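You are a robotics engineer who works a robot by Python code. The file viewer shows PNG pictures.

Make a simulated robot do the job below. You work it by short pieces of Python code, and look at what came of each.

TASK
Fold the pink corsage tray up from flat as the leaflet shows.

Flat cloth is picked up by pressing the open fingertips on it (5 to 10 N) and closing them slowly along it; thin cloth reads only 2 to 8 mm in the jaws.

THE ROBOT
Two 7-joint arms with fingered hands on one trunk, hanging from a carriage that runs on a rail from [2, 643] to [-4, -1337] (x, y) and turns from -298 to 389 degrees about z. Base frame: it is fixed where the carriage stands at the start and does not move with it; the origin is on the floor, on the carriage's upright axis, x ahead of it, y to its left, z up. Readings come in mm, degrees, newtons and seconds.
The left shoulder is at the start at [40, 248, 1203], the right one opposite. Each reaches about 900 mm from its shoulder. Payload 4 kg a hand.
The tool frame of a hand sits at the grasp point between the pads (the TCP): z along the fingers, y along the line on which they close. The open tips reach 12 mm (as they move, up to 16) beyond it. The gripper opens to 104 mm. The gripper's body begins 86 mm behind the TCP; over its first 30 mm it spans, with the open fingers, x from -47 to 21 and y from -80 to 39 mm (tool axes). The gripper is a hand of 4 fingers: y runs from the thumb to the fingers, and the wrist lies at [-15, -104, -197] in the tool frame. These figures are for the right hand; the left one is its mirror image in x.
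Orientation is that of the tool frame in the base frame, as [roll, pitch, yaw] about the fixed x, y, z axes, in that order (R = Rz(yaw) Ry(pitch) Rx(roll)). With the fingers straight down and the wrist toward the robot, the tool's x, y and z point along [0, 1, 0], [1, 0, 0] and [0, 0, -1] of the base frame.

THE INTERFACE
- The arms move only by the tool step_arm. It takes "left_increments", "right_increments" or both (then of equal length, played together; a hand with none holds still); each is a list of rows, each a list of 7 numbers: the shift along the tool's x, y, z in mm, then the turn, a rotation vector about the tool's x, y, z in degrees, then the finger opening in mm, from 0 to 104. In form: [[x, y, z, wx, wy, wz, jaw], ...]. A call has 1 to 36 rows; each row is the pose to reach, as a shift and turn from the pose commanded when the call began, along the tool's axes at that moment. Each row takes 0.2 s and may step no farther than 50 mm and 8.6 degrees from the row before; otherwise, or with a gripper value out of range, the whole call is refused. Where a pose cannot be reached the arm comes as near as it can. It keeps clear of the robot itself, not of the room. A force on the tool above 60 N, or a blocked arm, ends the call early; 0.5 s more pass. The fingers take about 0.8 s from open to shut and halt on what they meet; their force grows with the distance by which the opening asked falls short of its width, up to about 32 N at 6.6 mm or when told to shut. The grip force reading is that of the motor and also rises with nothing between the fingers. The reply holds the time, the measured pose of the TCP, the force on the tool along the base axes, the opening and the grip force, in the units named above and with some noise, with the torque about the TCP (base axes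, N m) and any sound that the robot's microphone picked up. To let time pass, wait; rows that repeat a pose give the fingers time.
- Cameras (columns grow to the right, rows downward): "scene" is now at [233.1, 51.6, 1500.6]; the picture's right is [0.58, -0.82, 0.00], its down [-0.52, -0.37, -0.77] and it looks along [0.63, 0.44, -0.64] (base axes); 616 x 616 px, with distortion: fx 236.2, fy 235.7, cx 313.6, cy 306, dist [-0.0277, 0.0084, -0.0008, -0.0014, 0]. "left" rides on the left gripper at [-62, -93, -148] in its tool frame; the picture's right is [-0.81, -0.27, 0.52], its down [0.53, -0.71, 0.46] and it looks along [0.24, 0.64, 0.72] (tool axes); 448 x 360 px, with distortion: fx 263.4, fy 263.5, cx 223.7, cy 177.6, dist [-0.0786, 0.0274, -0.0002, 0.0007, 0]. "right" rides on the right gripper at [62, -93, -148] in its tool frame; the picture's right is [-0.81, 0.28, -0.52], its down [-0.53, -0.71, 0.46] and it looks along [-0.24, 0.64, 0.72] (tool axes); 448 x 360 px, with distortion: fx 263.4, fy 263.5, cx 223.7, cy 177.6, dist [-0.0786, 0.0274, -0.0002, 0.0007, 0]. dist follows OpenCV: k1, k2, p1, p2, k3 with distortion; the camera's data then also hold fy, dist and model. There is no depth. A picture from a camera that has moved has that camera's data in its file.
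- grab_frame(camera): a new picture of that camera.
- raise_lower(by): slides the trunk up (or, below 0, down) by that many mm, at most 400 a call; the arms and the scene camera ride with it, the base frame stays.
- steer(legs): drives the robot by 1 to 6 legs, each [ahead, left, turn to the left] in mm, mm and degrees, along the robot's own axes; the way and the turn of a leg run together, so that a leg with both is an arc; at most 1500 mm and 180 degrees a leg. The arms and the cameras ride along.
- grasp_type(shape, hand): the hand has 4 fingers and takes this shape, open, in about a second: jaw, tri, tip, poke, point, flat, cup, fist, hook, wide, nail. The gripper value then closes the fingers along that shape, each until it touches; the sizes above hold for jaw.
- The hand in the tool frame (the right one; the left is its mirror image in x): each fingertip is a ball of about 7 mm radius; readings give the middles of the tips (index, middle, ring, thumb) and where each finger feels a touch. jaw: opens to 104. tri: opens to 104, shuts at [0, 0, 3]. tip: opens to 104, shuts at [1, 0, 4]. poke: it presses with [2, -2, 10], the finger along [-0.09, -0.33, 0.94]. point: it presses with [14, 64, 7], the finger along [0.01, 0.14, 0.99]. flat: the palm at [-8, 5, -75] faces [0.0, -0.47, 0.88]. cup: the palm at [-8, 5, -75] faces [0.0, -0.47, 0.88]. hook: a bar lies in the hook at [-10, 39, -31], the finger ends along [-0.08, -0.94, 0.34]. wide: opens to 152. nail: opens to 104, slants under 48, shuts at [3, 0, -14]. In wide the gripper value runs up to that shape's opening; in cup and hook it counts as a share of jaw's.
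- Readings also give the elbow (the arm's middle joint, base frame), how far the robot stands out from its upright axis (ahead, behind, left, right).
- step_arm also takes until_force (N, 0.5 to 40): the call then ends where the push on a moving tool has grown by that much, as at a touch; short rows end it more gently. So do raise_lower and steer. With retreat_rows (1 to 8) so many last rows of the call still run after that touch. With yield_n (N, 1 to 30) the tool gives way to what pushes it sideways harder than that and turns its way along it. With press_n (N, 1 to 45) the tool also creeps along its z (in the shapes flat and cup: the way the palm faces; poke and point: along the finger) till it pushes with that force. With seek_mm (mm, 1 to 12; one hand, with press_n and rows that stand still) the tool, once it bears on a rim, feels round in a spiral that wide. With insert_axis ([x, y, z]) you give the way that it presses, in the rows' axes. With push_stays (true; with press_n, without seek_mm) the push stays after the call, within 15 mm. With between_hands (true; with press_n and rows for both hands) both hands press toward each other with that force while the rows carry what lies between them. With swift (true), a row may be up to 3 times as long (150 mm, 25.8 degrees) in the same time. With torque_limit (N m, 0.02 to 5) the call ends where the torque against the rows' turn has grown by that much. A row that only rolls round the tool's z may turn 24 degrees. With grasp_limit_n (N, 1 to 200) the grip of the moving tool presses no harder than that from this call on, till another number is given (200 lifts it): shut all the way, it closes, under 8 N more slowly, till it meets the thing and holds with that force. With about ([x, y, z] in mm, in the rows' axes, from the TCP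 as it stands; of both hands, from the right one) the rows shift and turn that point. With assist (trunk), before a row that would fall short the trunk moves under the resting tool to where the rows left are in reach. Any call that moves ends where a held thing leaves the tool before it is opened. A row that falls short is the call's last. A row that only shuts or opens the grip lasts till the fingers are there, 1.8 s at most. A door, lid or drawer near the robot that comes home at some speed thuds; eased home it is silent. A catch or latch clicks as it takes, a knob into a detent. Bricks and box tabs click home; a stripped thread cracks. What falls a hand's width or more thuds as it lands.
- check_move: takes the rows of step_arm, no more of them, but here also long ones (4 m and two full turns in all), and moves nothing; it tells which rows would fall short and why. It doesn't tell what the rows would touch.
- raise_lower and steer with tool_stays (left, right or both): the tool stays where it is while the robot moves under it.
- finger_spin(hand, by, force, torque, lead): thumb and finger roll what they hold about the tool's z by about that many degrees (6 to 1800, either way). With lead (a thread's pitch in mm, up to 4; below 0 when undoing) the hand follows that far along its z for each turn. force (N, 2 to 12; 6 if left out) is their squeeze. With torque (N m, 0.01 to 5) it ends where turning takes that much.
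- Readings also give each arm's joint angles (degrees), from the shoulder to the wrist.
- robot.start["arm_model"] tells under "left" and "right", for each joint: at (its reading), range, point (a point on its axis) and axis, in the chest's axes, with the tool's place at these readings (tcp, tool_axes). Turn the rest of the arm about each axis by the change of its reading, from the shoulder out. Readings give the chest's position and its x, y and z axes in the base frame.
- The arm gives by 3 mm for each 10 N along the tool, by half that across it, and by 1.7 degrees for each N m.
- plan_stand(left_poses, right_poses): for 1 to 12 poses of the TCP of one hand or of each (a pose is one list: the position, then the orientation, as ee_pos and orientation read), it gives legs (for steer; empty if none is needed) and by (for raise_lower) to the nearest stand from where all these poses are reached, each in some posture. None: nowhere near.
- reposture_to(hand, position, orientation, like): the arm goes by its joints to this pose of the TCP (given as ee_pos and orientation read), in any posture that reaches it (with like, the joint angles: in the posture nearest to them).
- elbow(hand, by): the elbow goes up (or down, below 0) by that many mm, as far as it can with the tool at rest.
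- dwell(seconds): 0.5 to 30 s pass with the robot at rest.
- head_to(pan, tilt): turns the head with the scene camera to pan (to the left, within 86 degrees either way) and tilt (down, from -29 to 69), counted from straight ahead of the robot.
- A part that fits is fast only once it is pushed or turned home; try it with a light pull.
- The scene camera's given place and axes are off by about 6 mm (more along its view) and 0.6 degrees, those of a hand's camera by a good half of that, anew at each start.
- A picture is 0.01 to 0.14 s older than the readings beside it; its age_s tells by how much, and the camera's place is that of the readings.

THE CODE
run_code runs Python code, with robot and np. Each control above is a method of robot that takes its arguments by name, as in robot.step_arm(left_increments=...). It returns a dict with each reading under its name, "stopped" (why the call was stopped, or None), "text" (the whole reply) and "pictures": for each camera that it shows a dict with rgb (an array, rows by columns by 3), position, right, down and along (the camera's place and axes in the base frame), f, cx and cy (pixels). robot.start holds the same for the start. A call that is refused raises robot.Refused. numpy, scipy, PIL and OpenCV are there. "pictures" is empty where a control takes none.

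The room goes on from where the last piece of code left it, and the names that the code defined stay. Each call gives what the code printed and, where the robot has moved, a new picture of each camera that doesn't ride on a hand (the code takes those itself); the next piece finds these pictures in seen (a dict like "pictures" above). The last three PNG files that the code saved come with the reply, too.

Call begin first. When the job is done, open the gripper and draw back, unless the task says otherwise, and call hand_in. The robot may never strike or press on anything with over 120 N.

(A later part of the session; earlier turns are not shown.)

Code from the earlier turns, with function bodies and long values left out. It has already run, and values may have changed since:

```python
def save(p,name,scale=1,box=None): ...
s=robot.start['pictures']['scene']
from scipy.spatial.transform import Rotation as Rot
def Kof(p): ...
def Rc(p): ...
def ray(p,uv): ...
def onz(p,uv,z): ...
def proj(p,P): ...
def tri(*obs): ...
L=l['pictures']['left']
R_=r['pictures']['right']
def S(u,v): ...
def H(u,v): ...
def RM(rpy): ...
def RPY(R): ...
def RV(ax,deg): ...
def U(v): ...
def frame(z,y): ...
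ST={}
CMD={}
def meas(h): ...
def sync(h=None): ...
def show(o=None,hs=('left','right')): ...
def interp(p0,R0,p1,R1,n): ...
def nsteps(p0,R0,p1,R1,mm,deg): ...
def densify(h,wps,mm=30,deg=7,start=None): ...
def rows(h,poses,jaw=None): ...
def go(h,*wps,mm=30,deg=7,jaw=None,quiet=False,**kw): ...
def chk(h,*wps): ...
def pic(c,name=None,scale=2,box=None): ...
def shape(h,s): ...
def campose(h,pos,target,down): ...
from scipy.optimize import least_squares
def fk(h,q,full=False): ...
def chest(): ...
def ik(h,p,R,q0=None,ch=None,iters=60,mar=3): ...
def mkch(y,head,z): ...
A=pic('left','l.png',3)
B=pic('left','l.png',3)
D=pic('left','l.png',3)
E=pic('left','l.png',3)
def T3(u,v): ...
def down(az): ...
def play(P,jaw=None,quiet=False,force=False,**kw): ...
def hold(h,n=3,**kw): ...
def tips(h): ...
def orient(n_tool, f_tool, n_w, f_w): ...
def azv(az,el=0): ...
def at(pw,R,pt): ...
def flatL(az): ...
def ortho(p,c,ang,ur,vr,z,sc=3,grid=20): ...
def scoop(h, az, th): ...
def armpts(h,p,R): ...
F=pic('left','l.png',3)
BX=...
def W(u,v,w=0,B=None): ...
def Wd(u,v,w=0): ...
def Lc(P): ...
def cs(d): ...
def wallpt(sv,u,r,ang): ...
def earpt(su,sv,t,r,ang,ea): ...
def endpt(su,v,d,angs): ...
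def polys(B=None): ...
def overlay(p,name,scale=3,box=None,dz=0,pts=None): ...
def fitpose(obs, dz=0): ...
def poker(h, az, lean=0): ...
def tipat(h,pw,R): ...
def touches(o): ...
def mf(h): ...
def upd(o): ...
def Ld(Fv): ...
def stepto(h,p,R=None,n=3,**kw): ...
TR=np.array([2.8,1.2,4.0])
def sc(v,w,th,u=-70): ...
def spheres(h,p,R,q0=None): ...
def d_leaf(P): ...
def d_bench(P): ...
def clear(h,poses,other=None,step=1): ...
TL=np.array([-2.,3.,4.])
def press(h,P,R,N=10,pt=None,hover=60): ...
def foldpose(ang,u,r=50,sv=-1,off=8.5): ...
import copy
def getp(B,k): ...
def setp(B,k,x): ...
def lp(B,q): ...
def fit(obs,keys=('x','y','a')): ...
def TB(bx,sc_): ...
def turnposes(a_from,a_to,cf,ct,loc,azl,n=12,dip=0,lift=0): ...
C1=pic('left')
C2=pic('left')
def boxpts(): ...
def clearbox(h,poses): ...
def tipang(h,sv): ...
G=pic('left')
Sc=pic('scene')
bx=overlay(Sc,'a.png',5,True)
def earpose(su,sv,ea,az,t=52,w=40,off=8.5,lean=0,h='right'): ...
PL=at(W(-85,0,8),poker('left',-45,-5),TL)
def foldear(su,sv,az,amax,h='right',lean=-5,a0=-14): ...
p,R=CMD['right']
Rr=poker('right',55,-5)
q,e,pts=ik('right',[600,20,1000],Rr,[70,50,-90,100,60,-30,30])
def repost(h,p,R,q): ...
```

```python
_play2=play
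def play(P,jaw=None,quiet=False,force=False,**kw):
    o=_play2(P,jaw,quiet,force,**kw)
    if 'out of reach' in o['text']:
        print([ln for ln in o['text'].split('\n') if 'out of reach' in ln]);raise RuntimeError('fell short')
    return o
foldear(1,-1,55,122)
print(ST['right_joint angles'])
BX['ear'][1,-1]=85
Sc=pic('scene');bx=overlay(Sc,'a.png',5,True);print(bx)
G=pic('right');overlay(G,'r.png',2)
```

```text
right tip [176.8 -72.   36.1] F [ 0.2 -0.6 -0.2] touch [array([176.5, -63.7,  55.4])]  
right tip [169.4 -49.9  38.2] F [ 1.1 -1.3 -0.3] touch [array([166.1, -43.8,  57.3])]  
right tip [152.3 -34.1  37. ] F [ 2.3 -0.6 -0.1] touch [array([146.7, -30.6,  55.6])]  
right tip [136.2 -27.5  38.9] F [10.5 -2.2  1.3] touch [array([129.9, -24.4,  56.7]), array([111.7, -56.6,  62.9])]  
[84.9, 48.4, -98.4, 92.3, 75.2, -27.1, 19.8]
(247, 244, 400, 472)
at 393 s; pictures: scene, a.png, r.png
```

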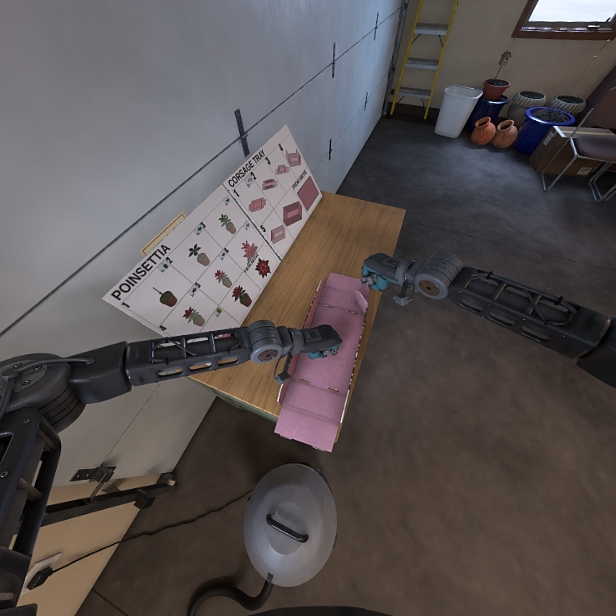

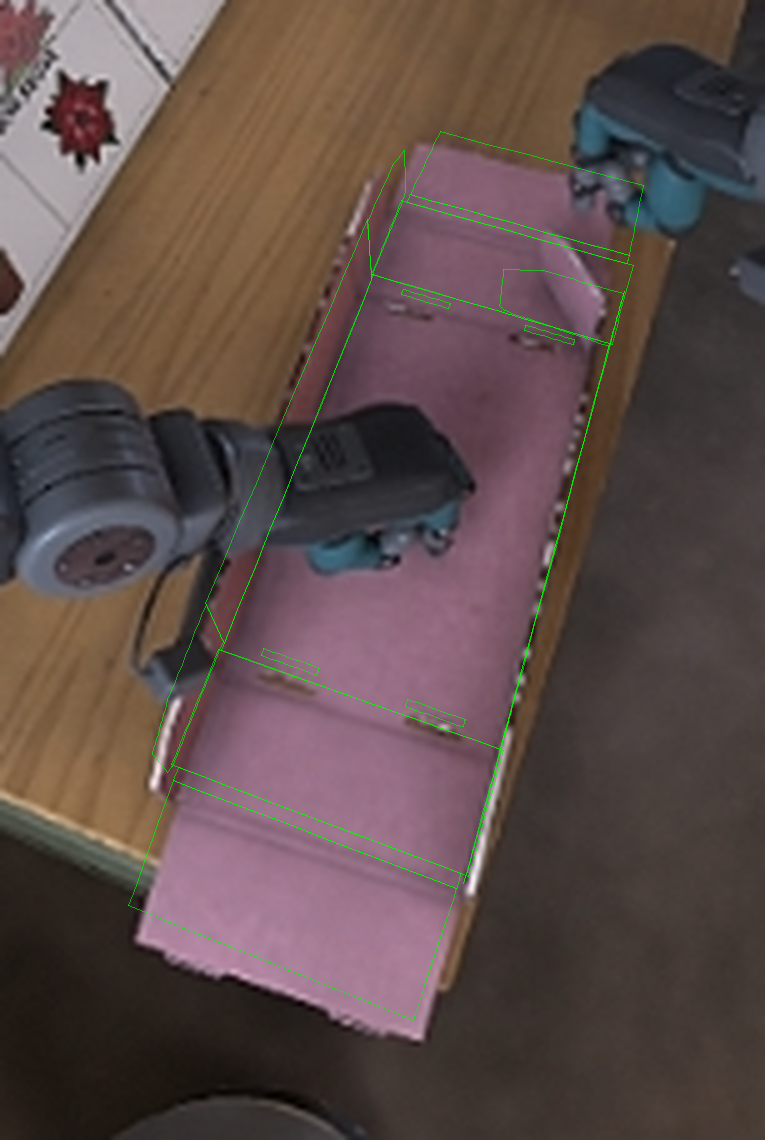

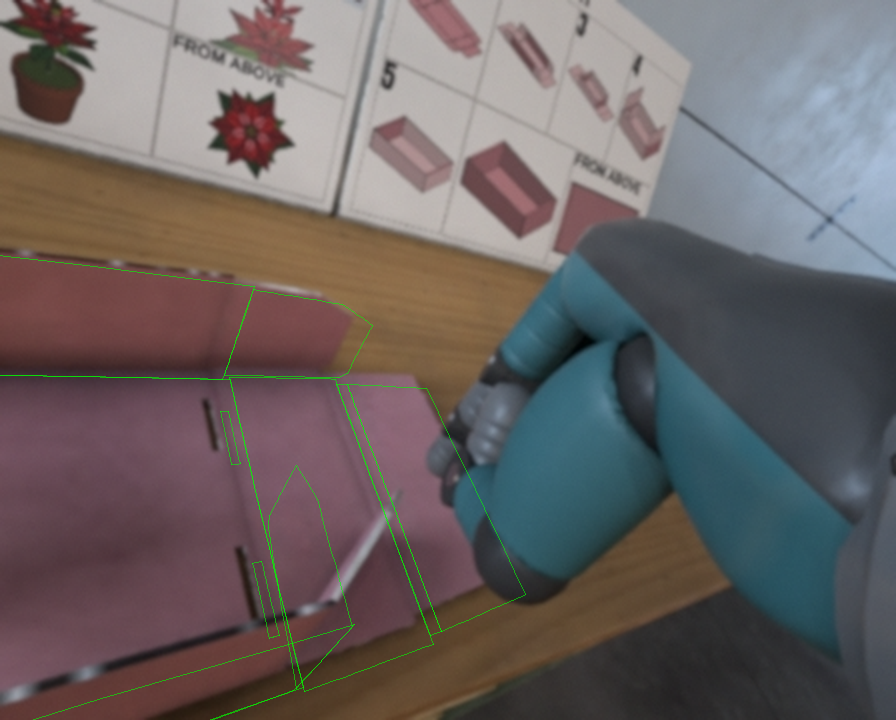

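```python
t=TB(bx,5)
GL=pic('left');overlay(GL,'l.png',3,dz=2)
fit([(Sc,t(416,145),(262.5,73,0)),(Sc,t(137,939),(-262.5,73,0)),(Sc,t(423,1039),(-262.5,-73,0)),(Sc,t(288,682),(-124,41,0)),(Sc,t(434,730),(-124,-41,0)),(Sc,t(410,310),(124,41,0)),(Sc,t(536,344),(124,-41,0)),
 (G,H(211,424),(124,41,0)),(G,H(246,583),(124,-41,0)),(G,H(415,375),(262.5,73,0))])
BX['ear'][1,-1]=50
overlay(GL,'l.png',3,dz=2);overlay(G,'r.png',2)
```

```text
{'x': 488.2, 'y': 332.2, 'a': 4.7} res [4.7 2.1 1.2 0.2 1.2 1.  1.4 2.2 1.2 5.1]
at 393 s; pictures: l.png, r.png
```

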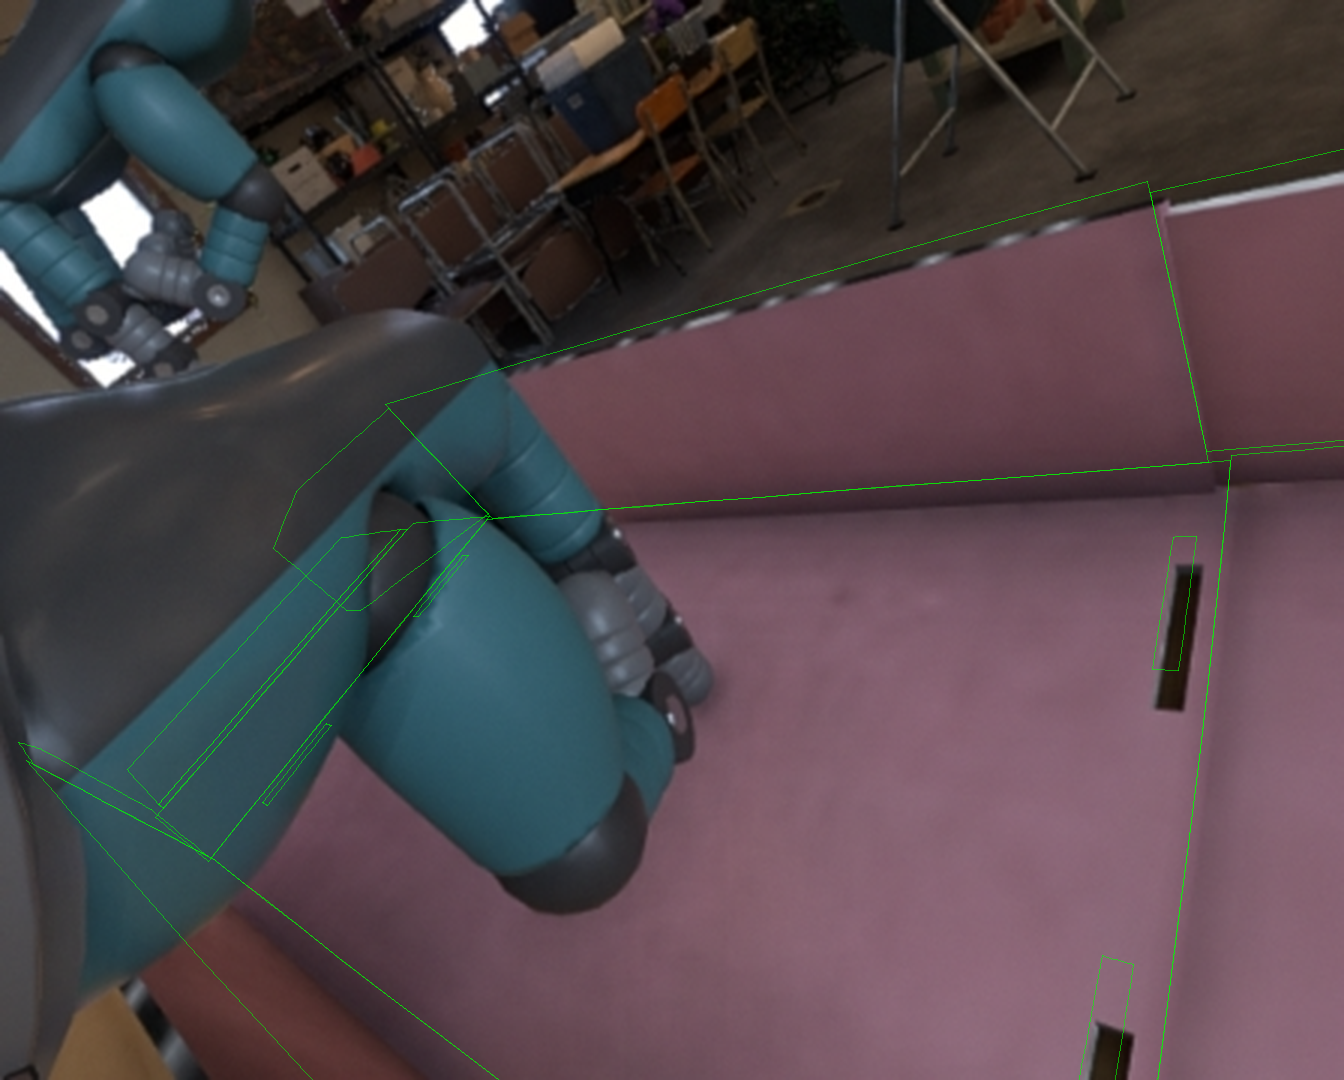

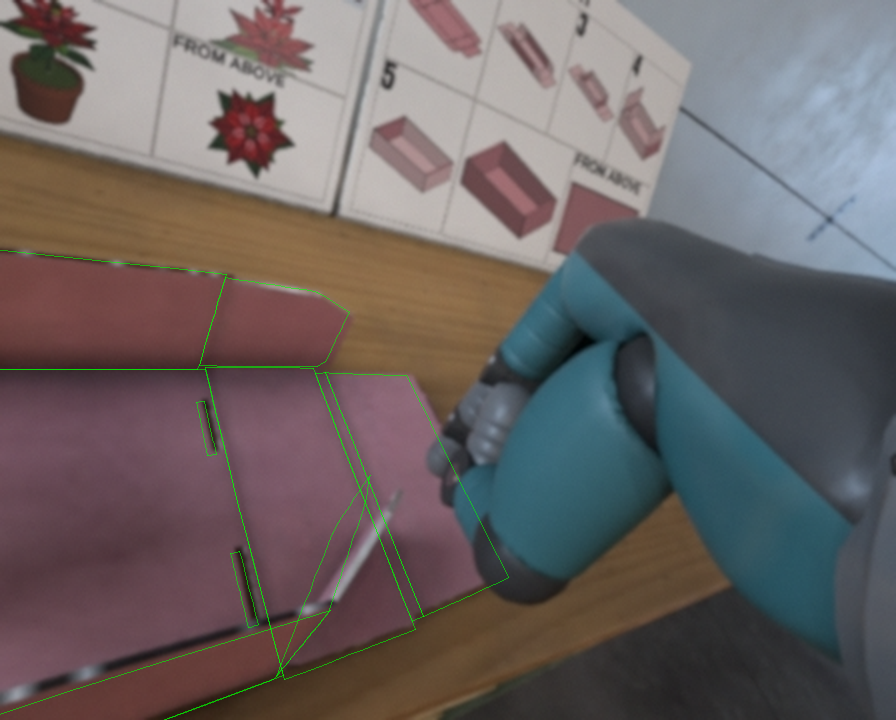

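```python
SU,SVi,SVo,FLu,FLv,RU,RV_=124,25,57,262.5,73,127.5,80
def mp(name,g):
    su,k,sv=name
    return {'so':(su*g[0],sv*g[2]),'si':(su*g[0],sv*g[1]),'sc':(su*g[0],sv*(g[1]+g[2])/2),'fl':(su*g[3],sv*g[4]),'rt':(su*g[5],sv*g[6]),'wt':(su*g[7],sv*g[8])}[k]
OB=[]
def add(ep,cam,p,tf,lst):
    for uv,nm in lst: OB.append((ep,cam,p,tf(*uv),nm))
add(0,'left',D,T3,[((1002,902),(-1,'fl',-1)),((960,547),(-1,'rt',-1)),((897,545),(-1,'so',-1)),((816,557),(-1,'si',-1)),((692,581),(-1,'si',1)),((620,592),(-1,'so',1)),((492,64),(1,'rt',1)),((538,59),(1,'so',1)),((602,40),(1,'si',1)),((377,107),(1,'wt',1)),((1126,515),(-1,'wt',-1))])
add(0,'left',E,T3,[((998,886),(-1,'fl',-1)),((1154,431),(-1,'rt',-1)),((1074,403),(-1,'so',-1)),((966,392),(-1,'si',-1)),((818,372),(-1,'si',1)),((739,365),(-1,'so',1)),((680,369),(-1,'rt',1)),((556,353),(-1,'wt',1)),((894,12),(1,'rt',1))])
add(0,'left',B,T3,[((1219,589),(1,'rt',1)),((1064,504),(1,'wt',1)),((531,957),(-1,'wt',1)),((1276,637),(1,'so',1))])
add(0,'left',A,T3,[((1066,903),(1,'rt',1)),((917,841),(1,'wt',1)),((1122,942),(1,'so',1)),((1223,989),(1,'si',1)),((1191,703),(1,'fl',1))])
add(0,'left',L,H,[((451,485),(-1,'fl',1)),((608,420),(-1,'fl',-1)),((472,99),(1,'fl',-1)),((389,156),(1,'fl',1)),((566,291),(-1,'rt',-1)),((498,145),(1,'rt',-1))])
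add(0,'scene',s,S,[((469,648),(-1,'fl',1)),((577,745),(-1,'fl',-1)),((943,424),(1,'fl',-1)),((842,371),(1,'fl',1)),((699,648),(-1,'rt',-1)),((882,487),(1,'rt',-1))])
add(0,'right',R_,H,[((215,138),(1,'fl',-1)),((117,57),(1,'fl',1)),((135,190),(1,'rt',-1)),((98,166),(1,'sc',-1)),((30,114),(1,'sc',1))])
add(1,'left',F,T3,[((733,932),(-1,'rt',-1)),((1026,1066),(-1,'wt',-1)),((977,496),(1,'rt',-1)),((683,435),(1,'rt',1)),((1005,414),(1,'fl',-1))])
add(2,'left',C1,T3,[((682,342),(1,'fl',-1)),((838,413),(1,'rt',-1)),((920,323),(1,'wt',-1)),((794,475),(1,'sc',-1)),((1298,878),(-1,'si',-1)),((1183,1008),(-1,'si',1))])
add(2,'left',C2,T3,[((911,423),(-1,'rt',-1)),((912,311),(-1,'wt',-1)),((895,469),(-1,'so',-1)),((893,537),(-1,'si',-1)),((888,655),(-1,'si',1)),((885,739),(-1,'so',1)),((1279,404),(-1,'fl',-1))])
add(3,'left',GL,T3,[((1188,566),(-1,'so',-1)),((1170,709),(-1,'si',-1)),((1115,1028),(-1,'si',1))])
add(3,'scene',Sc,t,[((416,145),(1,'fl',1)),((137,939),(-1,'fl',1)),((423,1039),(-1,'fl',-1)),((288,682),(-1,'sc',1)),((434,730),(-1,'sc',-1)),((410,310),(1,'sc',1)),((536,344),(1,'sc',-1))])
add(3,'right',G,H,[((211,424),(1,'sc',1)),((246,583),(1,'sc',-1)),((415,375),(1,'fl',1))])
def corr(p,d):
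    q=dict(p);R0=Rc(p);R1=R0@Rot.from_rotvec(np.radians(d[3:])).as_matrix()
    q['position']=np.array(p['position'])+R0@d[:3];q['right'],q['down'],q['along']=R1.T;return q
g0=np.array([124,25,57,262.5,73,127.5,80,126.5,142.5]);cams=['left','right','scene']
def res(x):
    g=x[:9];r=list((g-g0)/2)
    dd={c:x[9+6*i:15+6*i] for i,c in enumerate(cams)};ep=x[27:].reshape(-1,3)
    for c in cams: r+=list(dd[c]/(np.array([3,3,4,.35,.35,.35])*(1.7 if c=='scene' else 1)))
    for e,c,p,uv,nm in OB:
        u,v=mp(nm,g);P=W(u,v,0,B=dict(c=ep[e,:2],a=ep[e,2]));P[2]=852
        r+=list((proj(corr(p,dd[c]),P)[0]-uv)/(0.6 if c=='scene' else 1.0))
    return np.array(r)
x0=np.r_[g0,np.zeros(18),756,422,-7.3,742,422,-7,498,325,.5,488,334,4.7]
s_=least_squares(res,x0,loss='soft_l1');x=s_.x
np.set_printoptions(precision=2);print(x[:9],'\n',x[9:27].reshape(3,6),'\n',x[27:].reshape(-1,3));np.set_printoptions(precision=1)
r_=res(x)[27:].reshape(-1,2);print(np.linalg.norm(r_,axis=1))
CAL={c:x[9+6*i:15+6*i] for i,c in enumerate(cams)}
```

```text
[122.4   25.1   56.37 259.72  70.81 127.91  78.64 126.26 139.65] 
 [[ 0.31 -0.9   6.8   0.03  0.04 -0.2 ]
 [-1.36  1.12 -0.36  0.53 -0.29  0.37]
 [ 0.95  2.44  2.55  0.55 -0.16  0.72]] 
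 [[756.62 424.63  -7.06]
 [746.46 422.38  -6.96]
 [500.36 323.15   0.42]
 [488.84 336.18   4.39]]
[0.7 0.4 0.4 0.5 0.6 0.1 0.5 0.3 1.2 0.3 0.4 0.4 0.2 0.7 0.2 0.5 0.8 0.6 0.6 0.5 0.2 0.4 0.4 0.5 0.2 0.4 0.5 0.8 0.3 1.4 0.6 0.2 0.2 1.1 0.5 1.7 0.6
 1.3 0.8 2.2 0.8 1.2 0.7 0.1 1.  0.5 0.1 0.2 0.8 0.4 0.5 0.2 0.4 0.4 0.4 0.8 0.9 0.5 0.9 1.  0.8 1.  0.6 0.7 0.5 0.7 0.3 1.  0.2 0.3 0.6 0.5 1.4 0.9
 0.6 0.7 2.7]
at 393 s; pictures: none, as the robot has not moved
```

```python
def pic(c,name=None,scale=2,box=None):
    p=corr(robot.grab_frame(camera=c)['pictures'][c],CAL[c])
    if name: save(p,name,scale,box)
    return p
ZT=851;HL=129.5;HW=77;EU=126.2;WH=62.7;EW=63;SW=7;FW=60.2
def earpt(su,sv,t,r,ang,ea):
    c,s_=cs(ang);ce,se=cs(ea);n=np.array([0,-sv*s_,c])
    return wallpt(sv,su*EU,r,ang)+t*(ce*np.array([su,0,0])+se*n)
def endpt(su,v,d,angs):
    p=np.array([su*HL,v,0.]);tot=0
    for Ln,a in zip((EW,SW,999),angs):
        tot+=a;c,s_=cs(tot);k=min(d,Ln);p=p+k*np.array([su*c,0,s_]);d-=k
        if d<=0:break
    return p
DF=EW+SW+FW
def polys(B=None):
    B=B or BX;out=[[(-HL,-HW,0),(HL,-HW,0),(HL,HW,0),(-HL,HW,0)]]
    for sv in(1,-1):
        an=B['wall'][sv];out.append([wallpt(sv,u,r,an) for u,r in((-EU,0),(EU,0),(EU,WH),(-EU,WH))])
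        for su in(1,-1):
            out.append([earpt(su,sv,t,r,an,B['ear'][su,sv]) for t,r in((0,3),(68,3),(72,7),(72,46),(48,58),(0,61))])
            out.append([(su*120.4,sv*25,0),(su*124.4,sv*25,0),(su*124.4,sv*56.4,0),(su*120.4,sv*56.4,0)])
    for su in(1,-1):
        A_=B['end'][su]
        out.append([endpt(su,v,d,A_) for v,d in((-78,0),(78,0),(78,EW),(-78,EW))])
        out.append([endpt(su,v,d,A_) for v,d in((-74,EW),(74,EW),(74,EW+SW),(-74,EW+SW))])
        out.append([endpt(su,v,d,A_) for v,d in((-74,EW+SW),(74,EW+SW),(71,DF),(-71,DF))])
    return [np.array([W(*q,B=B) for q in pl]) for pl in out]
def fit(obs,keys=('x','y','a')):
    BX['c']=np.array(BX['c'],float)
    def f(x):
        B=copy.deepcopy(BX);r=[]
        for k,v in zip(keys,x): setp(B,k,v)
        for p,uv,q in obs:
            o,d=ray(p,uv);v=W(*lp(B,q),B=B)-o;r+=list((v-d*(v@d))*(1 if p['f']>250 else .5))
        return r
    s_=least_squares(f,[getp(BX,k) for k in keys])
    for k,v in zip(keys,s_.x): setp(BX,k,float(v))
    print({k:round(float(v),1) for k,v in zip(keys,s_.x)},'res',np.linalg.norm(s_.fun.reshape(-1,3),axis=1))
BX['c']=np.array([488.8,336.2]);BX['a']=4.4;BX['ear'][1,-1]=42
_sph=spheres
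def spheres(h,p,R,q0=None):
    q,e,S_=_sph(h,p,R,q0);m=-1 if h=='left' else 1
    if ST[h+'_shape']=='poke': S_=[(p+R@(np.array(l_)*[m,1,1]),r_,n) for l_,r_,n in [((6,-27,-33),11,'thumbknuckle'),((-10,22,-38),10,'midknuckle'),((-27,18,-44),10,'ringknuckle')]]+S_
    return q,e,S_
def stepto(h,p,R=None,n=3,**kw):
    R=CMD[h][1] if R is None else R
    ps=densify(h,[(p,R)],10,5);o=play({h:ps+[ps[-1]]*n},quiet=True,force=True,**kw)
    t=ST.get(h+'_touch');pm,Rm=meas(h)
    tt={'IMRT'[i]:Lc(pm+Rm@np.array(x)).round().tolist() for i,x in enumerate(t) if x is not None} if t else None
    print(h,'tip',Lc(tips(h)[0]),'F',Ld(mf(h)),'touch',tt,o['stopped'] or '', [ln for ln in o['text'].split('\n') if 'sound' in ln or 'heard' in ln] or '')
    return o
def earpose(su,sv,ea,az,t=52,w=42,off=8.5,lean=0,h='right'):
    q=earpt(su,sv,t,w,90,ea);n=earpt(su,sv,1,0,90,ea+90)-earpt(su,sv,0,0,90,ea+90)
    return at(W(*(q-off*n)),poker(h,az,lean),TR if h=='right' else TL)
for sv in(-1,1):
    ps=[earpose(1,sv,a,30,lean=-30) for a in range(-15,131,15)]
    clear('right',ps);clearbox('right',ps)
GL=pic('left');overlay(GL,'l.png',2);G=pic('right');overlay(G,'r.png',2)
```

```text
right {'leaf': (292, 'tip', 7), 'bench': (70, 'midknuckle', 0), 'wall': (550, 'cam', 7), 'arm': (75, 'thumbknuckle/palm', 9), 'ik': (0, '', 9)} q [  87.   36. -103.   90.   68.  -55.   58.]
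right box clearance (15, 'thumbknuckle', 4)
right {'leaf': (168, 'tip', 0), 'bench': (70, 'midknuckle', 0), 'wall': (423, 'cam', 0), 'arm': (64, 'thumb/palm', 9), 'ik': (0, '', 9)} q [  86.   27. -101.   83.   68.  -57.   59.]
right box clearance (15, 'thumbknuckle', 1)
at 393 s; pictures: l.png, r.png
```

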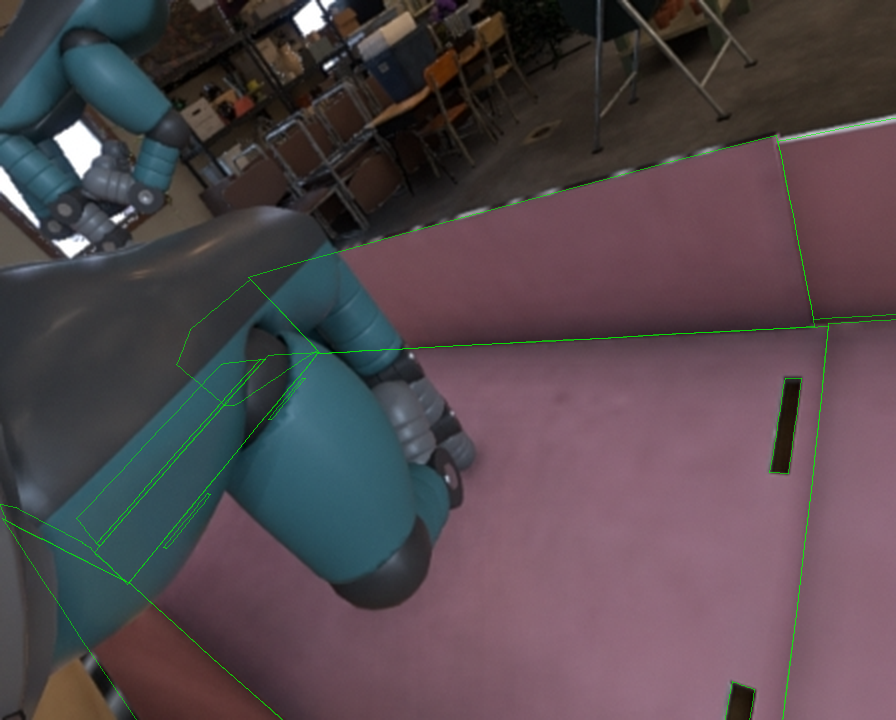

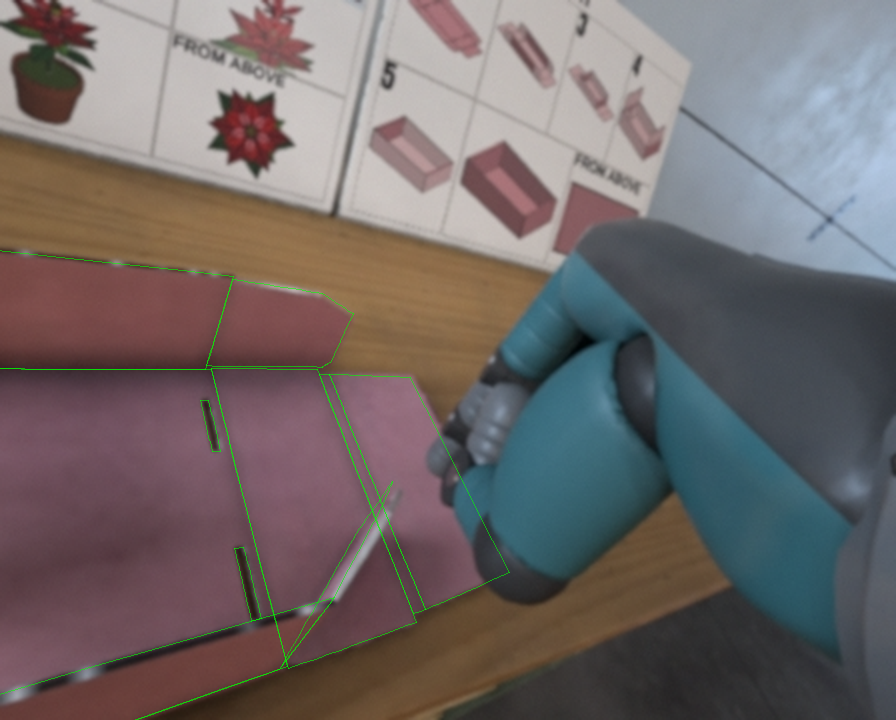

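```python
foldear(1,-1,30,126,lean=-30,a0=15)
BX['ear'][1,-1]=85
G=pic('right');overlay(G,'r.png',2)
Sc=pic('scene');bx=overlay(Sc,'a.png',5,True);print(bx)
```

```text
right tip [177.9 -68.9  44.2] F [-0.3 -0.1 -0.1] touch None  
right tip [168.7 -48.   43. ] F [ 0.  -0.1 -0.3] touch None  
right tip [152.1 -32.3  42.9] F [ 0.7 -0.4  0. ] touch {'I': [147.0, -29.0, 43.0]}  
right tip [129.8 -25.2  42. ] F [0.6 0.2 0.5] touch {'I': [122.0, -27.0, 42.0]}  
right tip [ 97.7 -32.2  42.7] F [ 0.9  0.3 -0.1] touch {'I': [94.0, -36.0, 43.0]}  
(248, 249, 394, 476)
at 417 s; pictures: scene, r.png, a.png
```

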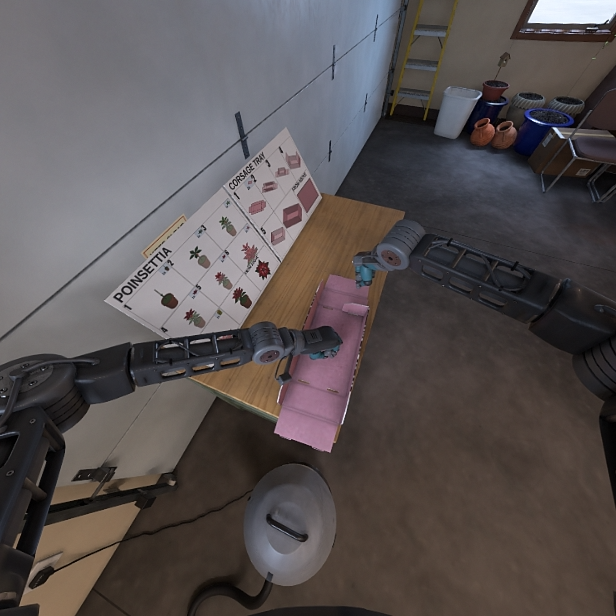

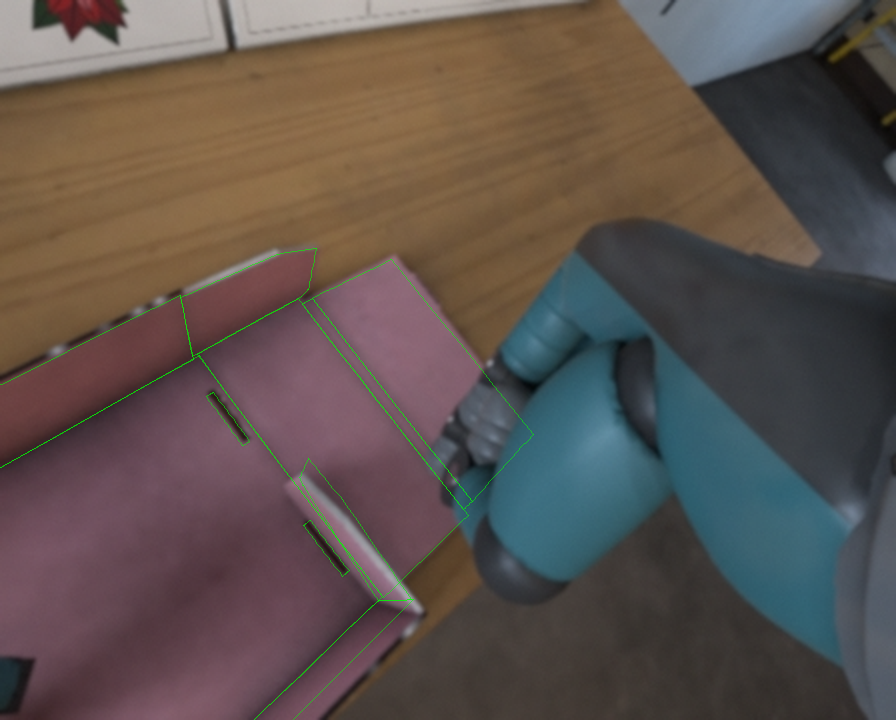

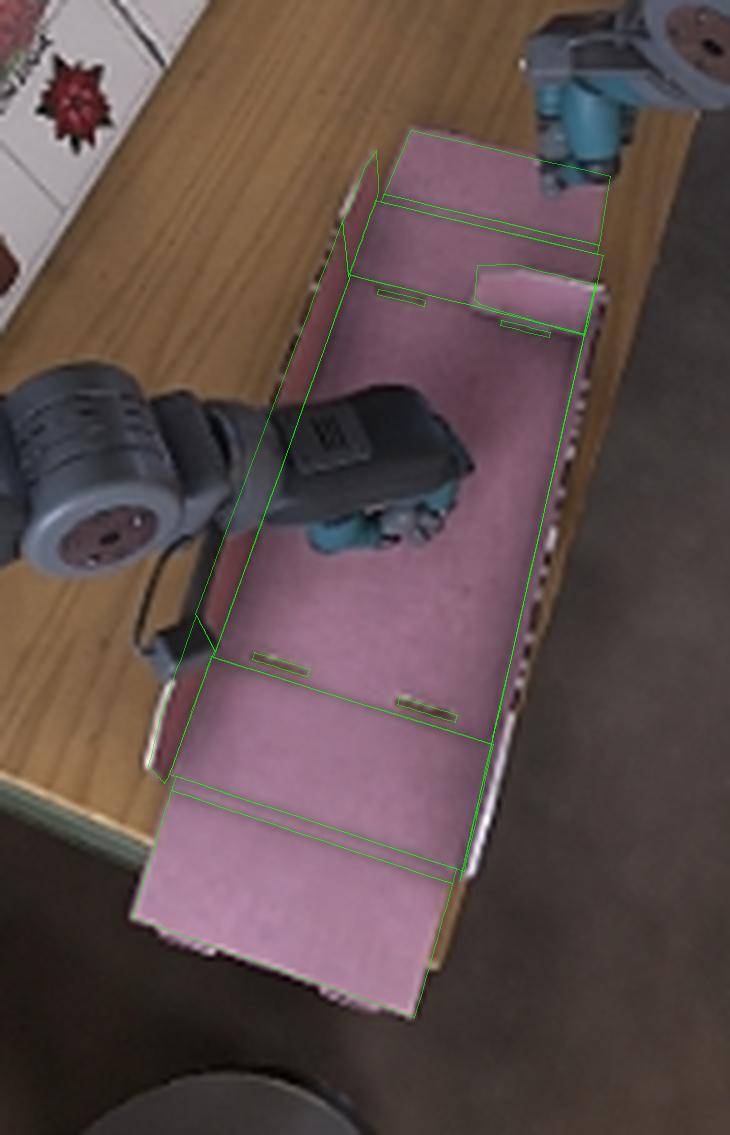

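```python
BX['ear'][1,-1]=90;BX['wall'][-1]=89
foldear(1,1,30,124,lean=-30,a0=-18)
BX['ear'][1,1]=88
G=pic('right');overlay(G,'r.png',2)
Sc=pic('scene');bx=overlay(Sc,'a.png',5,True);print(bx)
```

```text
right tip [177.5  67.5  42.7] F [ 0.1  1.1 -0.1] touch {'I': [174.0, 63.0, 41.0]}  
right tip [168.5  48.9  41.6] F [0.1 0.6 0.3] touch {'I': [164.0, 44.0, 41.0]}  
right tip [149.7  30.4  43.8] F [0.3 0.1 0.4] touch {'I': [144.0, 29.0, 45.0]}  
right tip [128.9  25.3  42.4] F [ 0.5  0.1 -0.2] touch {'I': [122.0, 25.0, 42.0]}  
right tip [102.9  30.4  42.5] F [ 0.6 -0.   0.2] touch {'I': [98.0, 34.0, 41.0]}  
(249, 250, 394, 477)
at 436 s; pictures: scene, r.png, a.png
```

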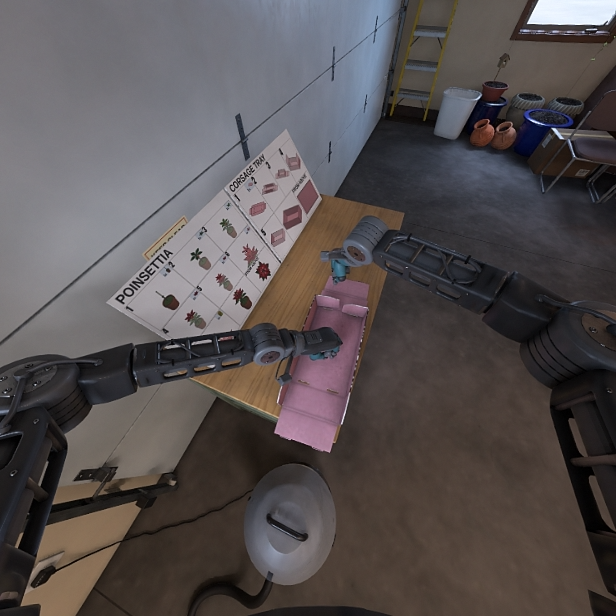

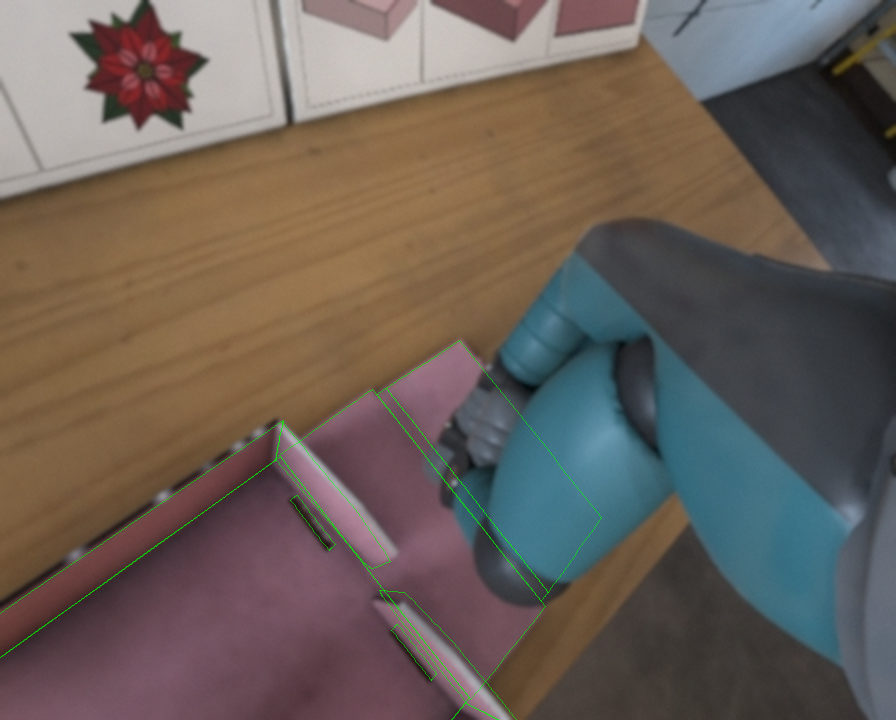

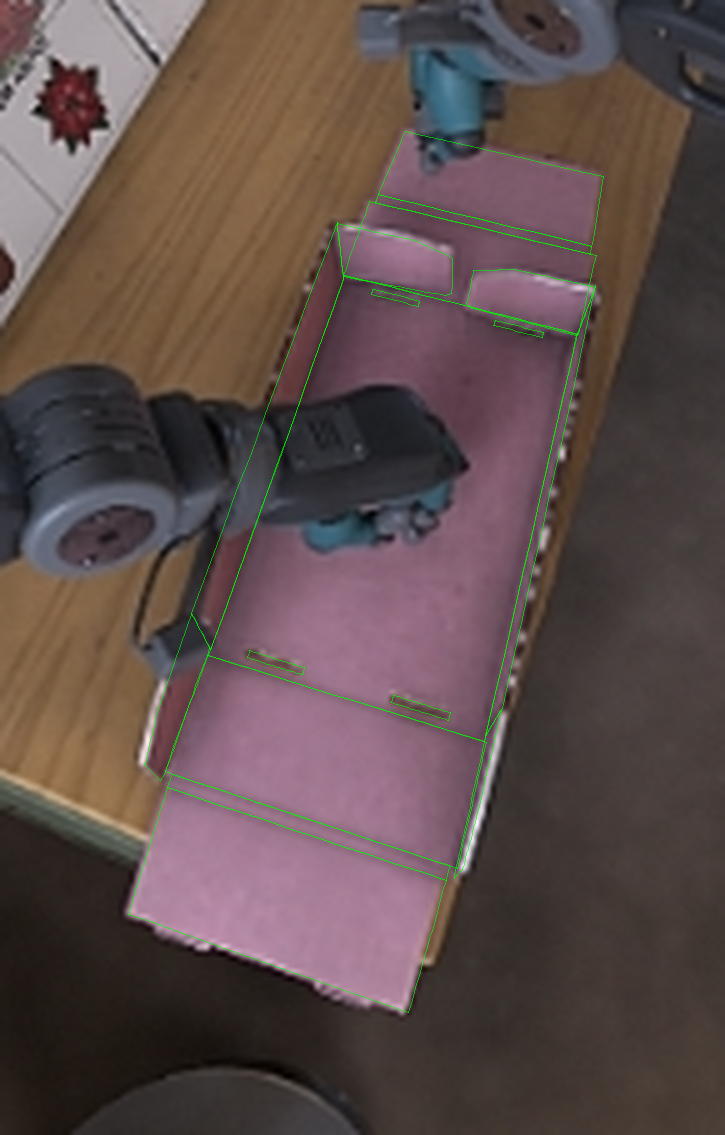

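```python
BX['ear'][1,-1]=93;BX['ear'][1,1]=87
sync();p,R=CMD['right'];go('right',([560,130,1000],poker('right',60,-30)),quiet=True)
Rl=poker('left',-60,-5)
PL=at(W(45,0,8),Rl,TL);clear('left',[PL]);clearbox('left',[PL])
for sv in(-1,1):
    ps=[earpose(-1,sv,a,80,lean=-30) for a in range(-15,131,15)]
    clear('right',ps,PL);clearbox('right',ps)
```

```text
left {'leaf': (85, 'fore', 0), 'bench': (28, 'thumbknuckle', 0), 'wall': (207, 'upper', 0), 'arm': (191, 'palm/midknuckle', 0), 'ik': (0, '', 0)} q [ 68.  22. -90.  72. 119. -40. -55.]
left box clearance (11, 'thumb', 0)
right {'leaf': (285, 'palm', 8), 'bench': (70, 'midknuckle', 0), 'wall': (543, 'palm', 8), 'arm': (57, 'palm/cam', 9), 'ik': (0, '', 9)} q [ 76.  43. -96. 119.  68. -55.  24.]
right box clearance (9, 'midknuckle', 0)
right {'leaf': (178, 'palm', 0), 'bench': (70, 'midknuckle', 0), 'wall': (424, 'palm', 0), 'arm': (6, 'palm/cam', 9), 'ik': (0, '', 9)} q [ 79.  33. -98. 112.  69. -55.  27.]
right box clearance (9, 'midknuckle', 3)
at 438 s; pictures: scene
```

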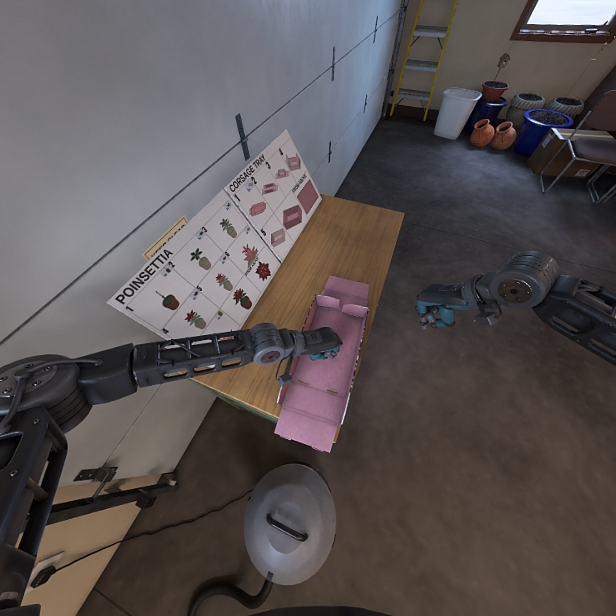

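```python
for u,az,ln in((60,-78,-12),(70,-70,-12),(75,-75,-15)):
    PL=at(W(u,0,8),poker('left',az,ln),TL);print(u,az,ln);clear('left',[PL]);clearbox('left',[PL])
    ps=[earpose(-1,1,a,75,lean=-22,w=44) for a in range(-15,131,15)]
    clear('right',ps,PL)
clearbox('right',ps)
```

```text
60 -78 -12
left {'leaf': (124, 'upper', 0), 'bench': (32, 'thumbknuckle', 0), 'wall': (274, 'upper', 0), 'arm': (175, 'palm/midknuckle', 0), 'ik': (0, '', 0)} q [ 71.   8. -89.  49. 122. -63. -73.]
left box clearance (18, 'thumb', 0)
right {'leaf': (188, 'midknuckle', 0), 'bench': (73, 'thumbknuckle', 0), 'wall': (438, 'palm', 0), 'arm': (58, 'palm/cam', 9), 'ik': (0, '', 9)} q [ 78.  38. -99. 117.  58. -48.  38.]
70 -70 -12
left {'leaf': (117, 'upper', 0), 'bench': (32, 'thumbknuckle', 0), 'wall': (261, 'upper', 0), 'arm': (178, 'palm/midknuckle', 0), 'ik': (0, '', 0)} q [ 72.  11. -90.  53. 121. -56. -65.]
left box clearance (10, 'ringknuckle', 0)
right {'leaf': (188, 'midknuckle', 0), 'bench': (73, 'thumbknuckle', 0), 'wall': (438, 'palm', 0), 'arm': (49, 'palm/cam', 9), 'ik': (0, '', 9)} q [ 78.  38. -99. 117.  58. -48.  38.]
75 -75 -15
left {'leaf': (136, 'upper', 0), 'bench': (34, 'thumbknuckle', 0), 'wall': (288, 'upper', 0), 'arm': (172, 'palm/midknuckle', 0), 'ik': (0, '', 0)} q [ 73.   5. -90.  45. 121. -62. -70.]
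left box clearance (4, 'ringknuckle', 0)
right {'leaf': (188, 'midknuckle', 0), 'bench': (73, 'thumbknuckle', 0), 'wall': (438, 'palm', 0), 'arm': (62, 'palm/cam', 9), 'ik': (0, '', 9)} q [ 78.  38. -99. 117.  58. -48.  38.]
right box clearance (15, 'midknuckle', 2)
at 438 s; pictures: none, as the robot has not moved
```

```python
sync('left');p,R=CMD['left'];go('left',(p+[0,0,70],None),quiet=True)
press('left',W(58,0,0),poker('left',-76,-12),8,TL,75)
def foldear(su,sv,az,amax,h='right',lean=-5,a0=-14,w=42):
    ep=lambda x:earpose(su,sv,x,az,lean=lean,h=h,w=w)
    P0=ep(a0)
    sync(h);go(h,(P0[0]+[0,0,65],P0[1]),quiet=True);sync(h)
    o=go(h,P0,mm=8,until_force=2.5,quiet=True)
    if o['stopped']: show(o);raise RuntimeError('touch')
    for a in list(range(20,int(amax)-10,25))+[amax]:
        play({h:[ep(x) for x in np.linspace(a0,a,5)[1:-1]]},quiet=True,force=True);a0=a
        o=stepto(h,*ep(a),n=2 if a<amax else 4)
        if o['stopped'] or np.linalg.norm(mf(h))>4: break
    play({h:[ep(x) for x in np.linspace(a,min(a,65),9)[1:]]},quiet=True,force=True)
    p,R=CMD[h];go(h,(p+[0,0,65],None),quiet=True)
foldear(-1,-1,75,124,lean=-22,a0=-18,w=44)
BX['ear'][-1,-1]=88
Sc=pic('scene');bx=overlay(Sc,'a.png',5,True);print(bx)
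GL=pic('left');overlay(GL,'l.png',2)
```

```text
left holds at [57.4  2.1  7.9] F [-2.3 -0.5  7.9]
right hand would fall short: row 9 (row 9: joint 4 at its end (1 is at the shoulder); short by 16.0 mm and 1.0 degrees; the last pose is in reach with the trunk moved by 50.0 mm; with assist the robot looks for a place from which the rows are in reach)
right fingertips at the last pose, as now bent (base frame): [[324.0, 219.0, 963.0], [340.0, 215.0, 1011.0], [356.0, 208.0, 1018.0], [326.0, 219.0, 1006.0]]
Traceback (most recent call last):
  File "code64", line 16, in <module>
    foldear(-1,-1,75,124,lean=-22,a0=-18,w=44)
    ~~~~~~~^^^^^^^^^^^^^^^^^^^^^^^^^^^^^^^^^^^
  File "code64", line 7, in foldear
    sync(h);go(h,(P0[0]+[0,0,65],P0[1]),quiet=True);sync(h)
            ~~^^^^^^^^^^^^^^^^^^^^^^^^^^^^^^^^^^^^^
  File "code56", line 4, in play
    o=_play2(P,jaw,quiet,force,**kw)
  File "code13", line 13, in play
    if 'fall short' in t: print(t);raise RuntimeError('would fall short')
                                   ^^^^^^^^^^^^^^^^^^^^^^^^^^^^^^^^^^^^^^
RuntimeError: would fall short
at 445 s; pictures: scene
```

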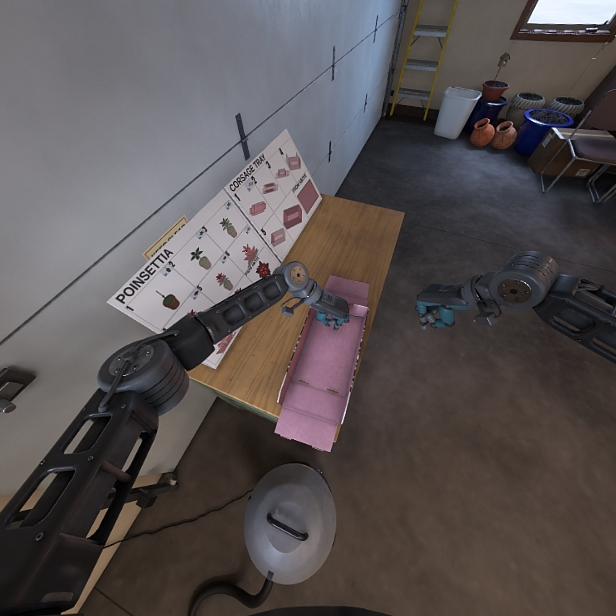

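```python
ps=[earpose(-1,-1,a,120,lean=-25,w=44) for a in range(-15,131,15)]
clear('right',ps);clearbox('right',ps)
foldear(-1,-1,120,124,lean=-25,a0=-18,w=44)
BX['ear'][-1,-1]=88
Sc=pic('scene');bx=overlay(Sc,'a.png',5,True);print(bx)
GL=pic('left');overlay(GL,'l.png',2)
```

```text
right {'leaf': (281, 'palm', 8), 'bench': (74, 'midknuckle', 0), 'wall': (537, 'palm', 8), 'arm': (86, 'palm/cam', 9), 'ik': (0, '', 9)} q [ 77.  40. -95. 109.  98. -56. -34.]
right box clearance (14, 'thumbknuckle', 3)
right tip [-175.   -68.3   48.5] F [-0.2 -0.4  0.1] touch {'I': [-172.0, -59.0, 55.0]}  
right tip [-163.6  -47.7   47.2] F [-0.8 -0.4  0. ] touch {'I': [-161.0, -39.0, 55.0]}  
right tip [-148.3  -31.7   45.9] F [-0.8 -0.4 -0.1] touch {'I': [-143.0, -28.0, 49.0]}  
right tip [-126.3  -22.7   48.9] F [-0.9 -0.3  0.2] touch {'I': [-120.0, -24.0, 49.0]}  
right tip [-103.4  -25.    46.5] F [-0.4  0.3  0.1] touch {'I': [-98.0, -29.0, 48.0]}  
(249, 250, 394, 476)
at 467 s; pictures: scene, a.png, l.png
```

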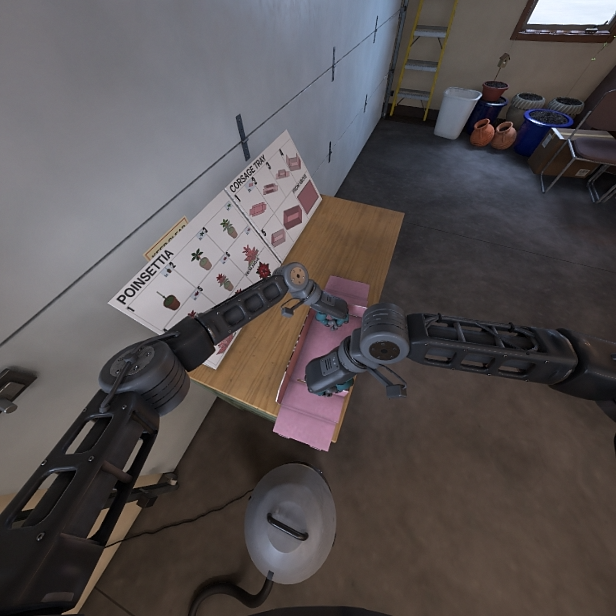

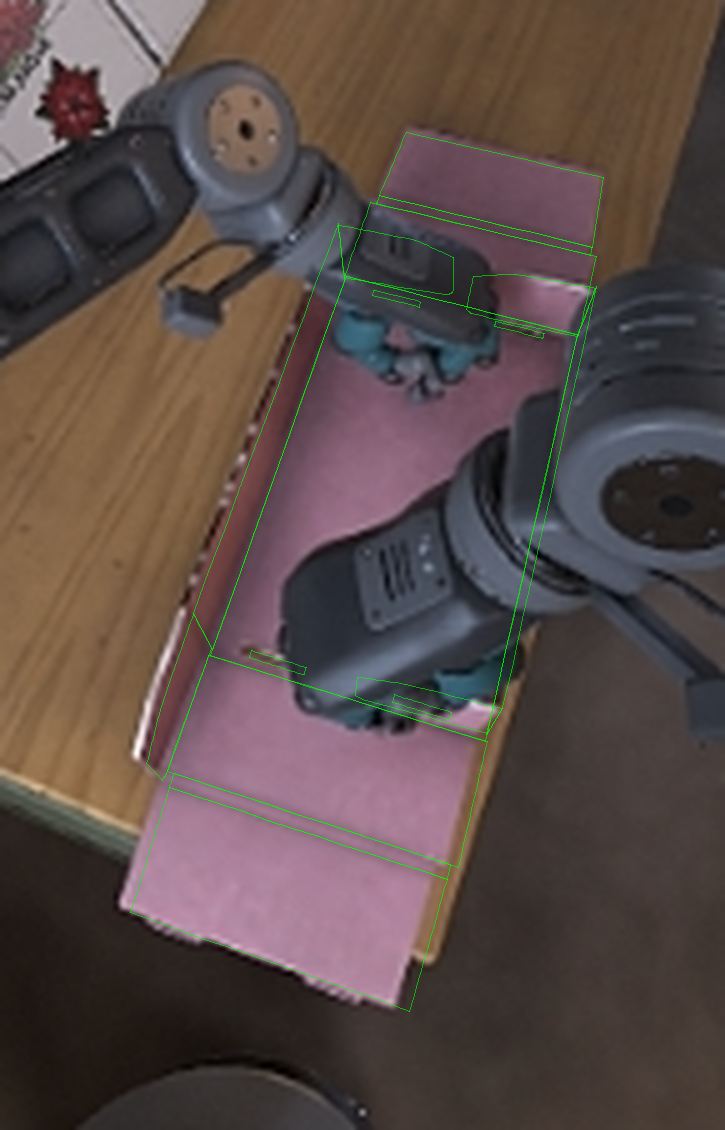

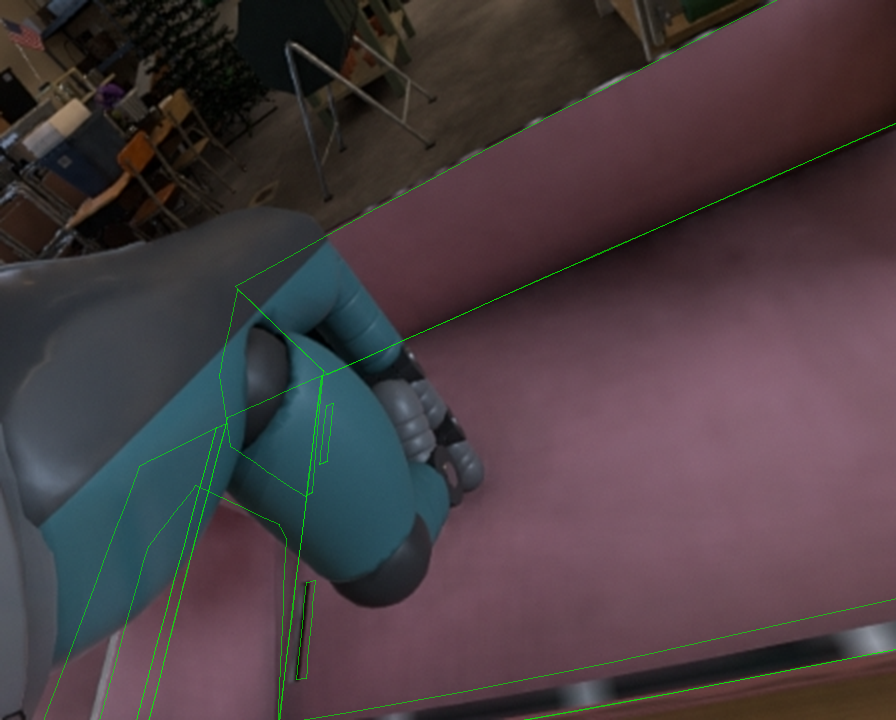

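```python
BX['a']=3.6;BX['c']=np.array([489.5,337.5])
ps=[earpose(-1,1,a,85,lean=-25,w=42) for a in range(-15,131,15)]
clear('right',ps);clearbox('right',ps)
foldear(-1,1,85,125,lean=-25,a0=-20,w=42)
BX['ear'][-1,1]=88
go('right',([400,230,1000],poker('right',90,-30)),quiet=True)
G=pic('right');overlay(G,'r.png',2)
go('right',([520,80,1000],poker('right',70,-30)),quiet=True)
Sc=pic('scene');bx=overlay(Sc,'a.png',5,True);print(bx)
```

```text
right {'leaf': (178, 'midknuckle', 0), 'bench': (72, 'midknuckle', 0), 'wall': (425, 'palm', 0), 'arm': (46, 'palm/cam', 9), 'ik': (0, '', 9)} q [  80.   35. -100.  113.   70.  -47.   21.]
right box clearance (11, 'midknuckle', 3)
right tip [-176.9   66.7   46.5] F [-0.   0.7  0.1] touch {'I': [-175.0, 60.0, 48.0]}  
right tip [-168.1   45.8   46.2] F [-0.8  0.4  0.2] touch {'I': [-165.0, 41.0, 47.0]}  
right tip [-151.5   30.6   45.4] F [-0.7  0.   0.1] touch {'I': [-146.0, 28.0, 45.0]}  
right tip [-128.6   27.    46.2] F [-0.9  0.2  0.4] touch {'I': [-122.0, 35.0, 60.0]}  
right tip [-104.5   31.3   46.4] F [-0.5 -0.8  0.9] touch {'I': [-97.0, 42.0, 61.0]}  
(248, 250, 394, 476)
at 492 s; pictures: scene, r.png, a.png
```

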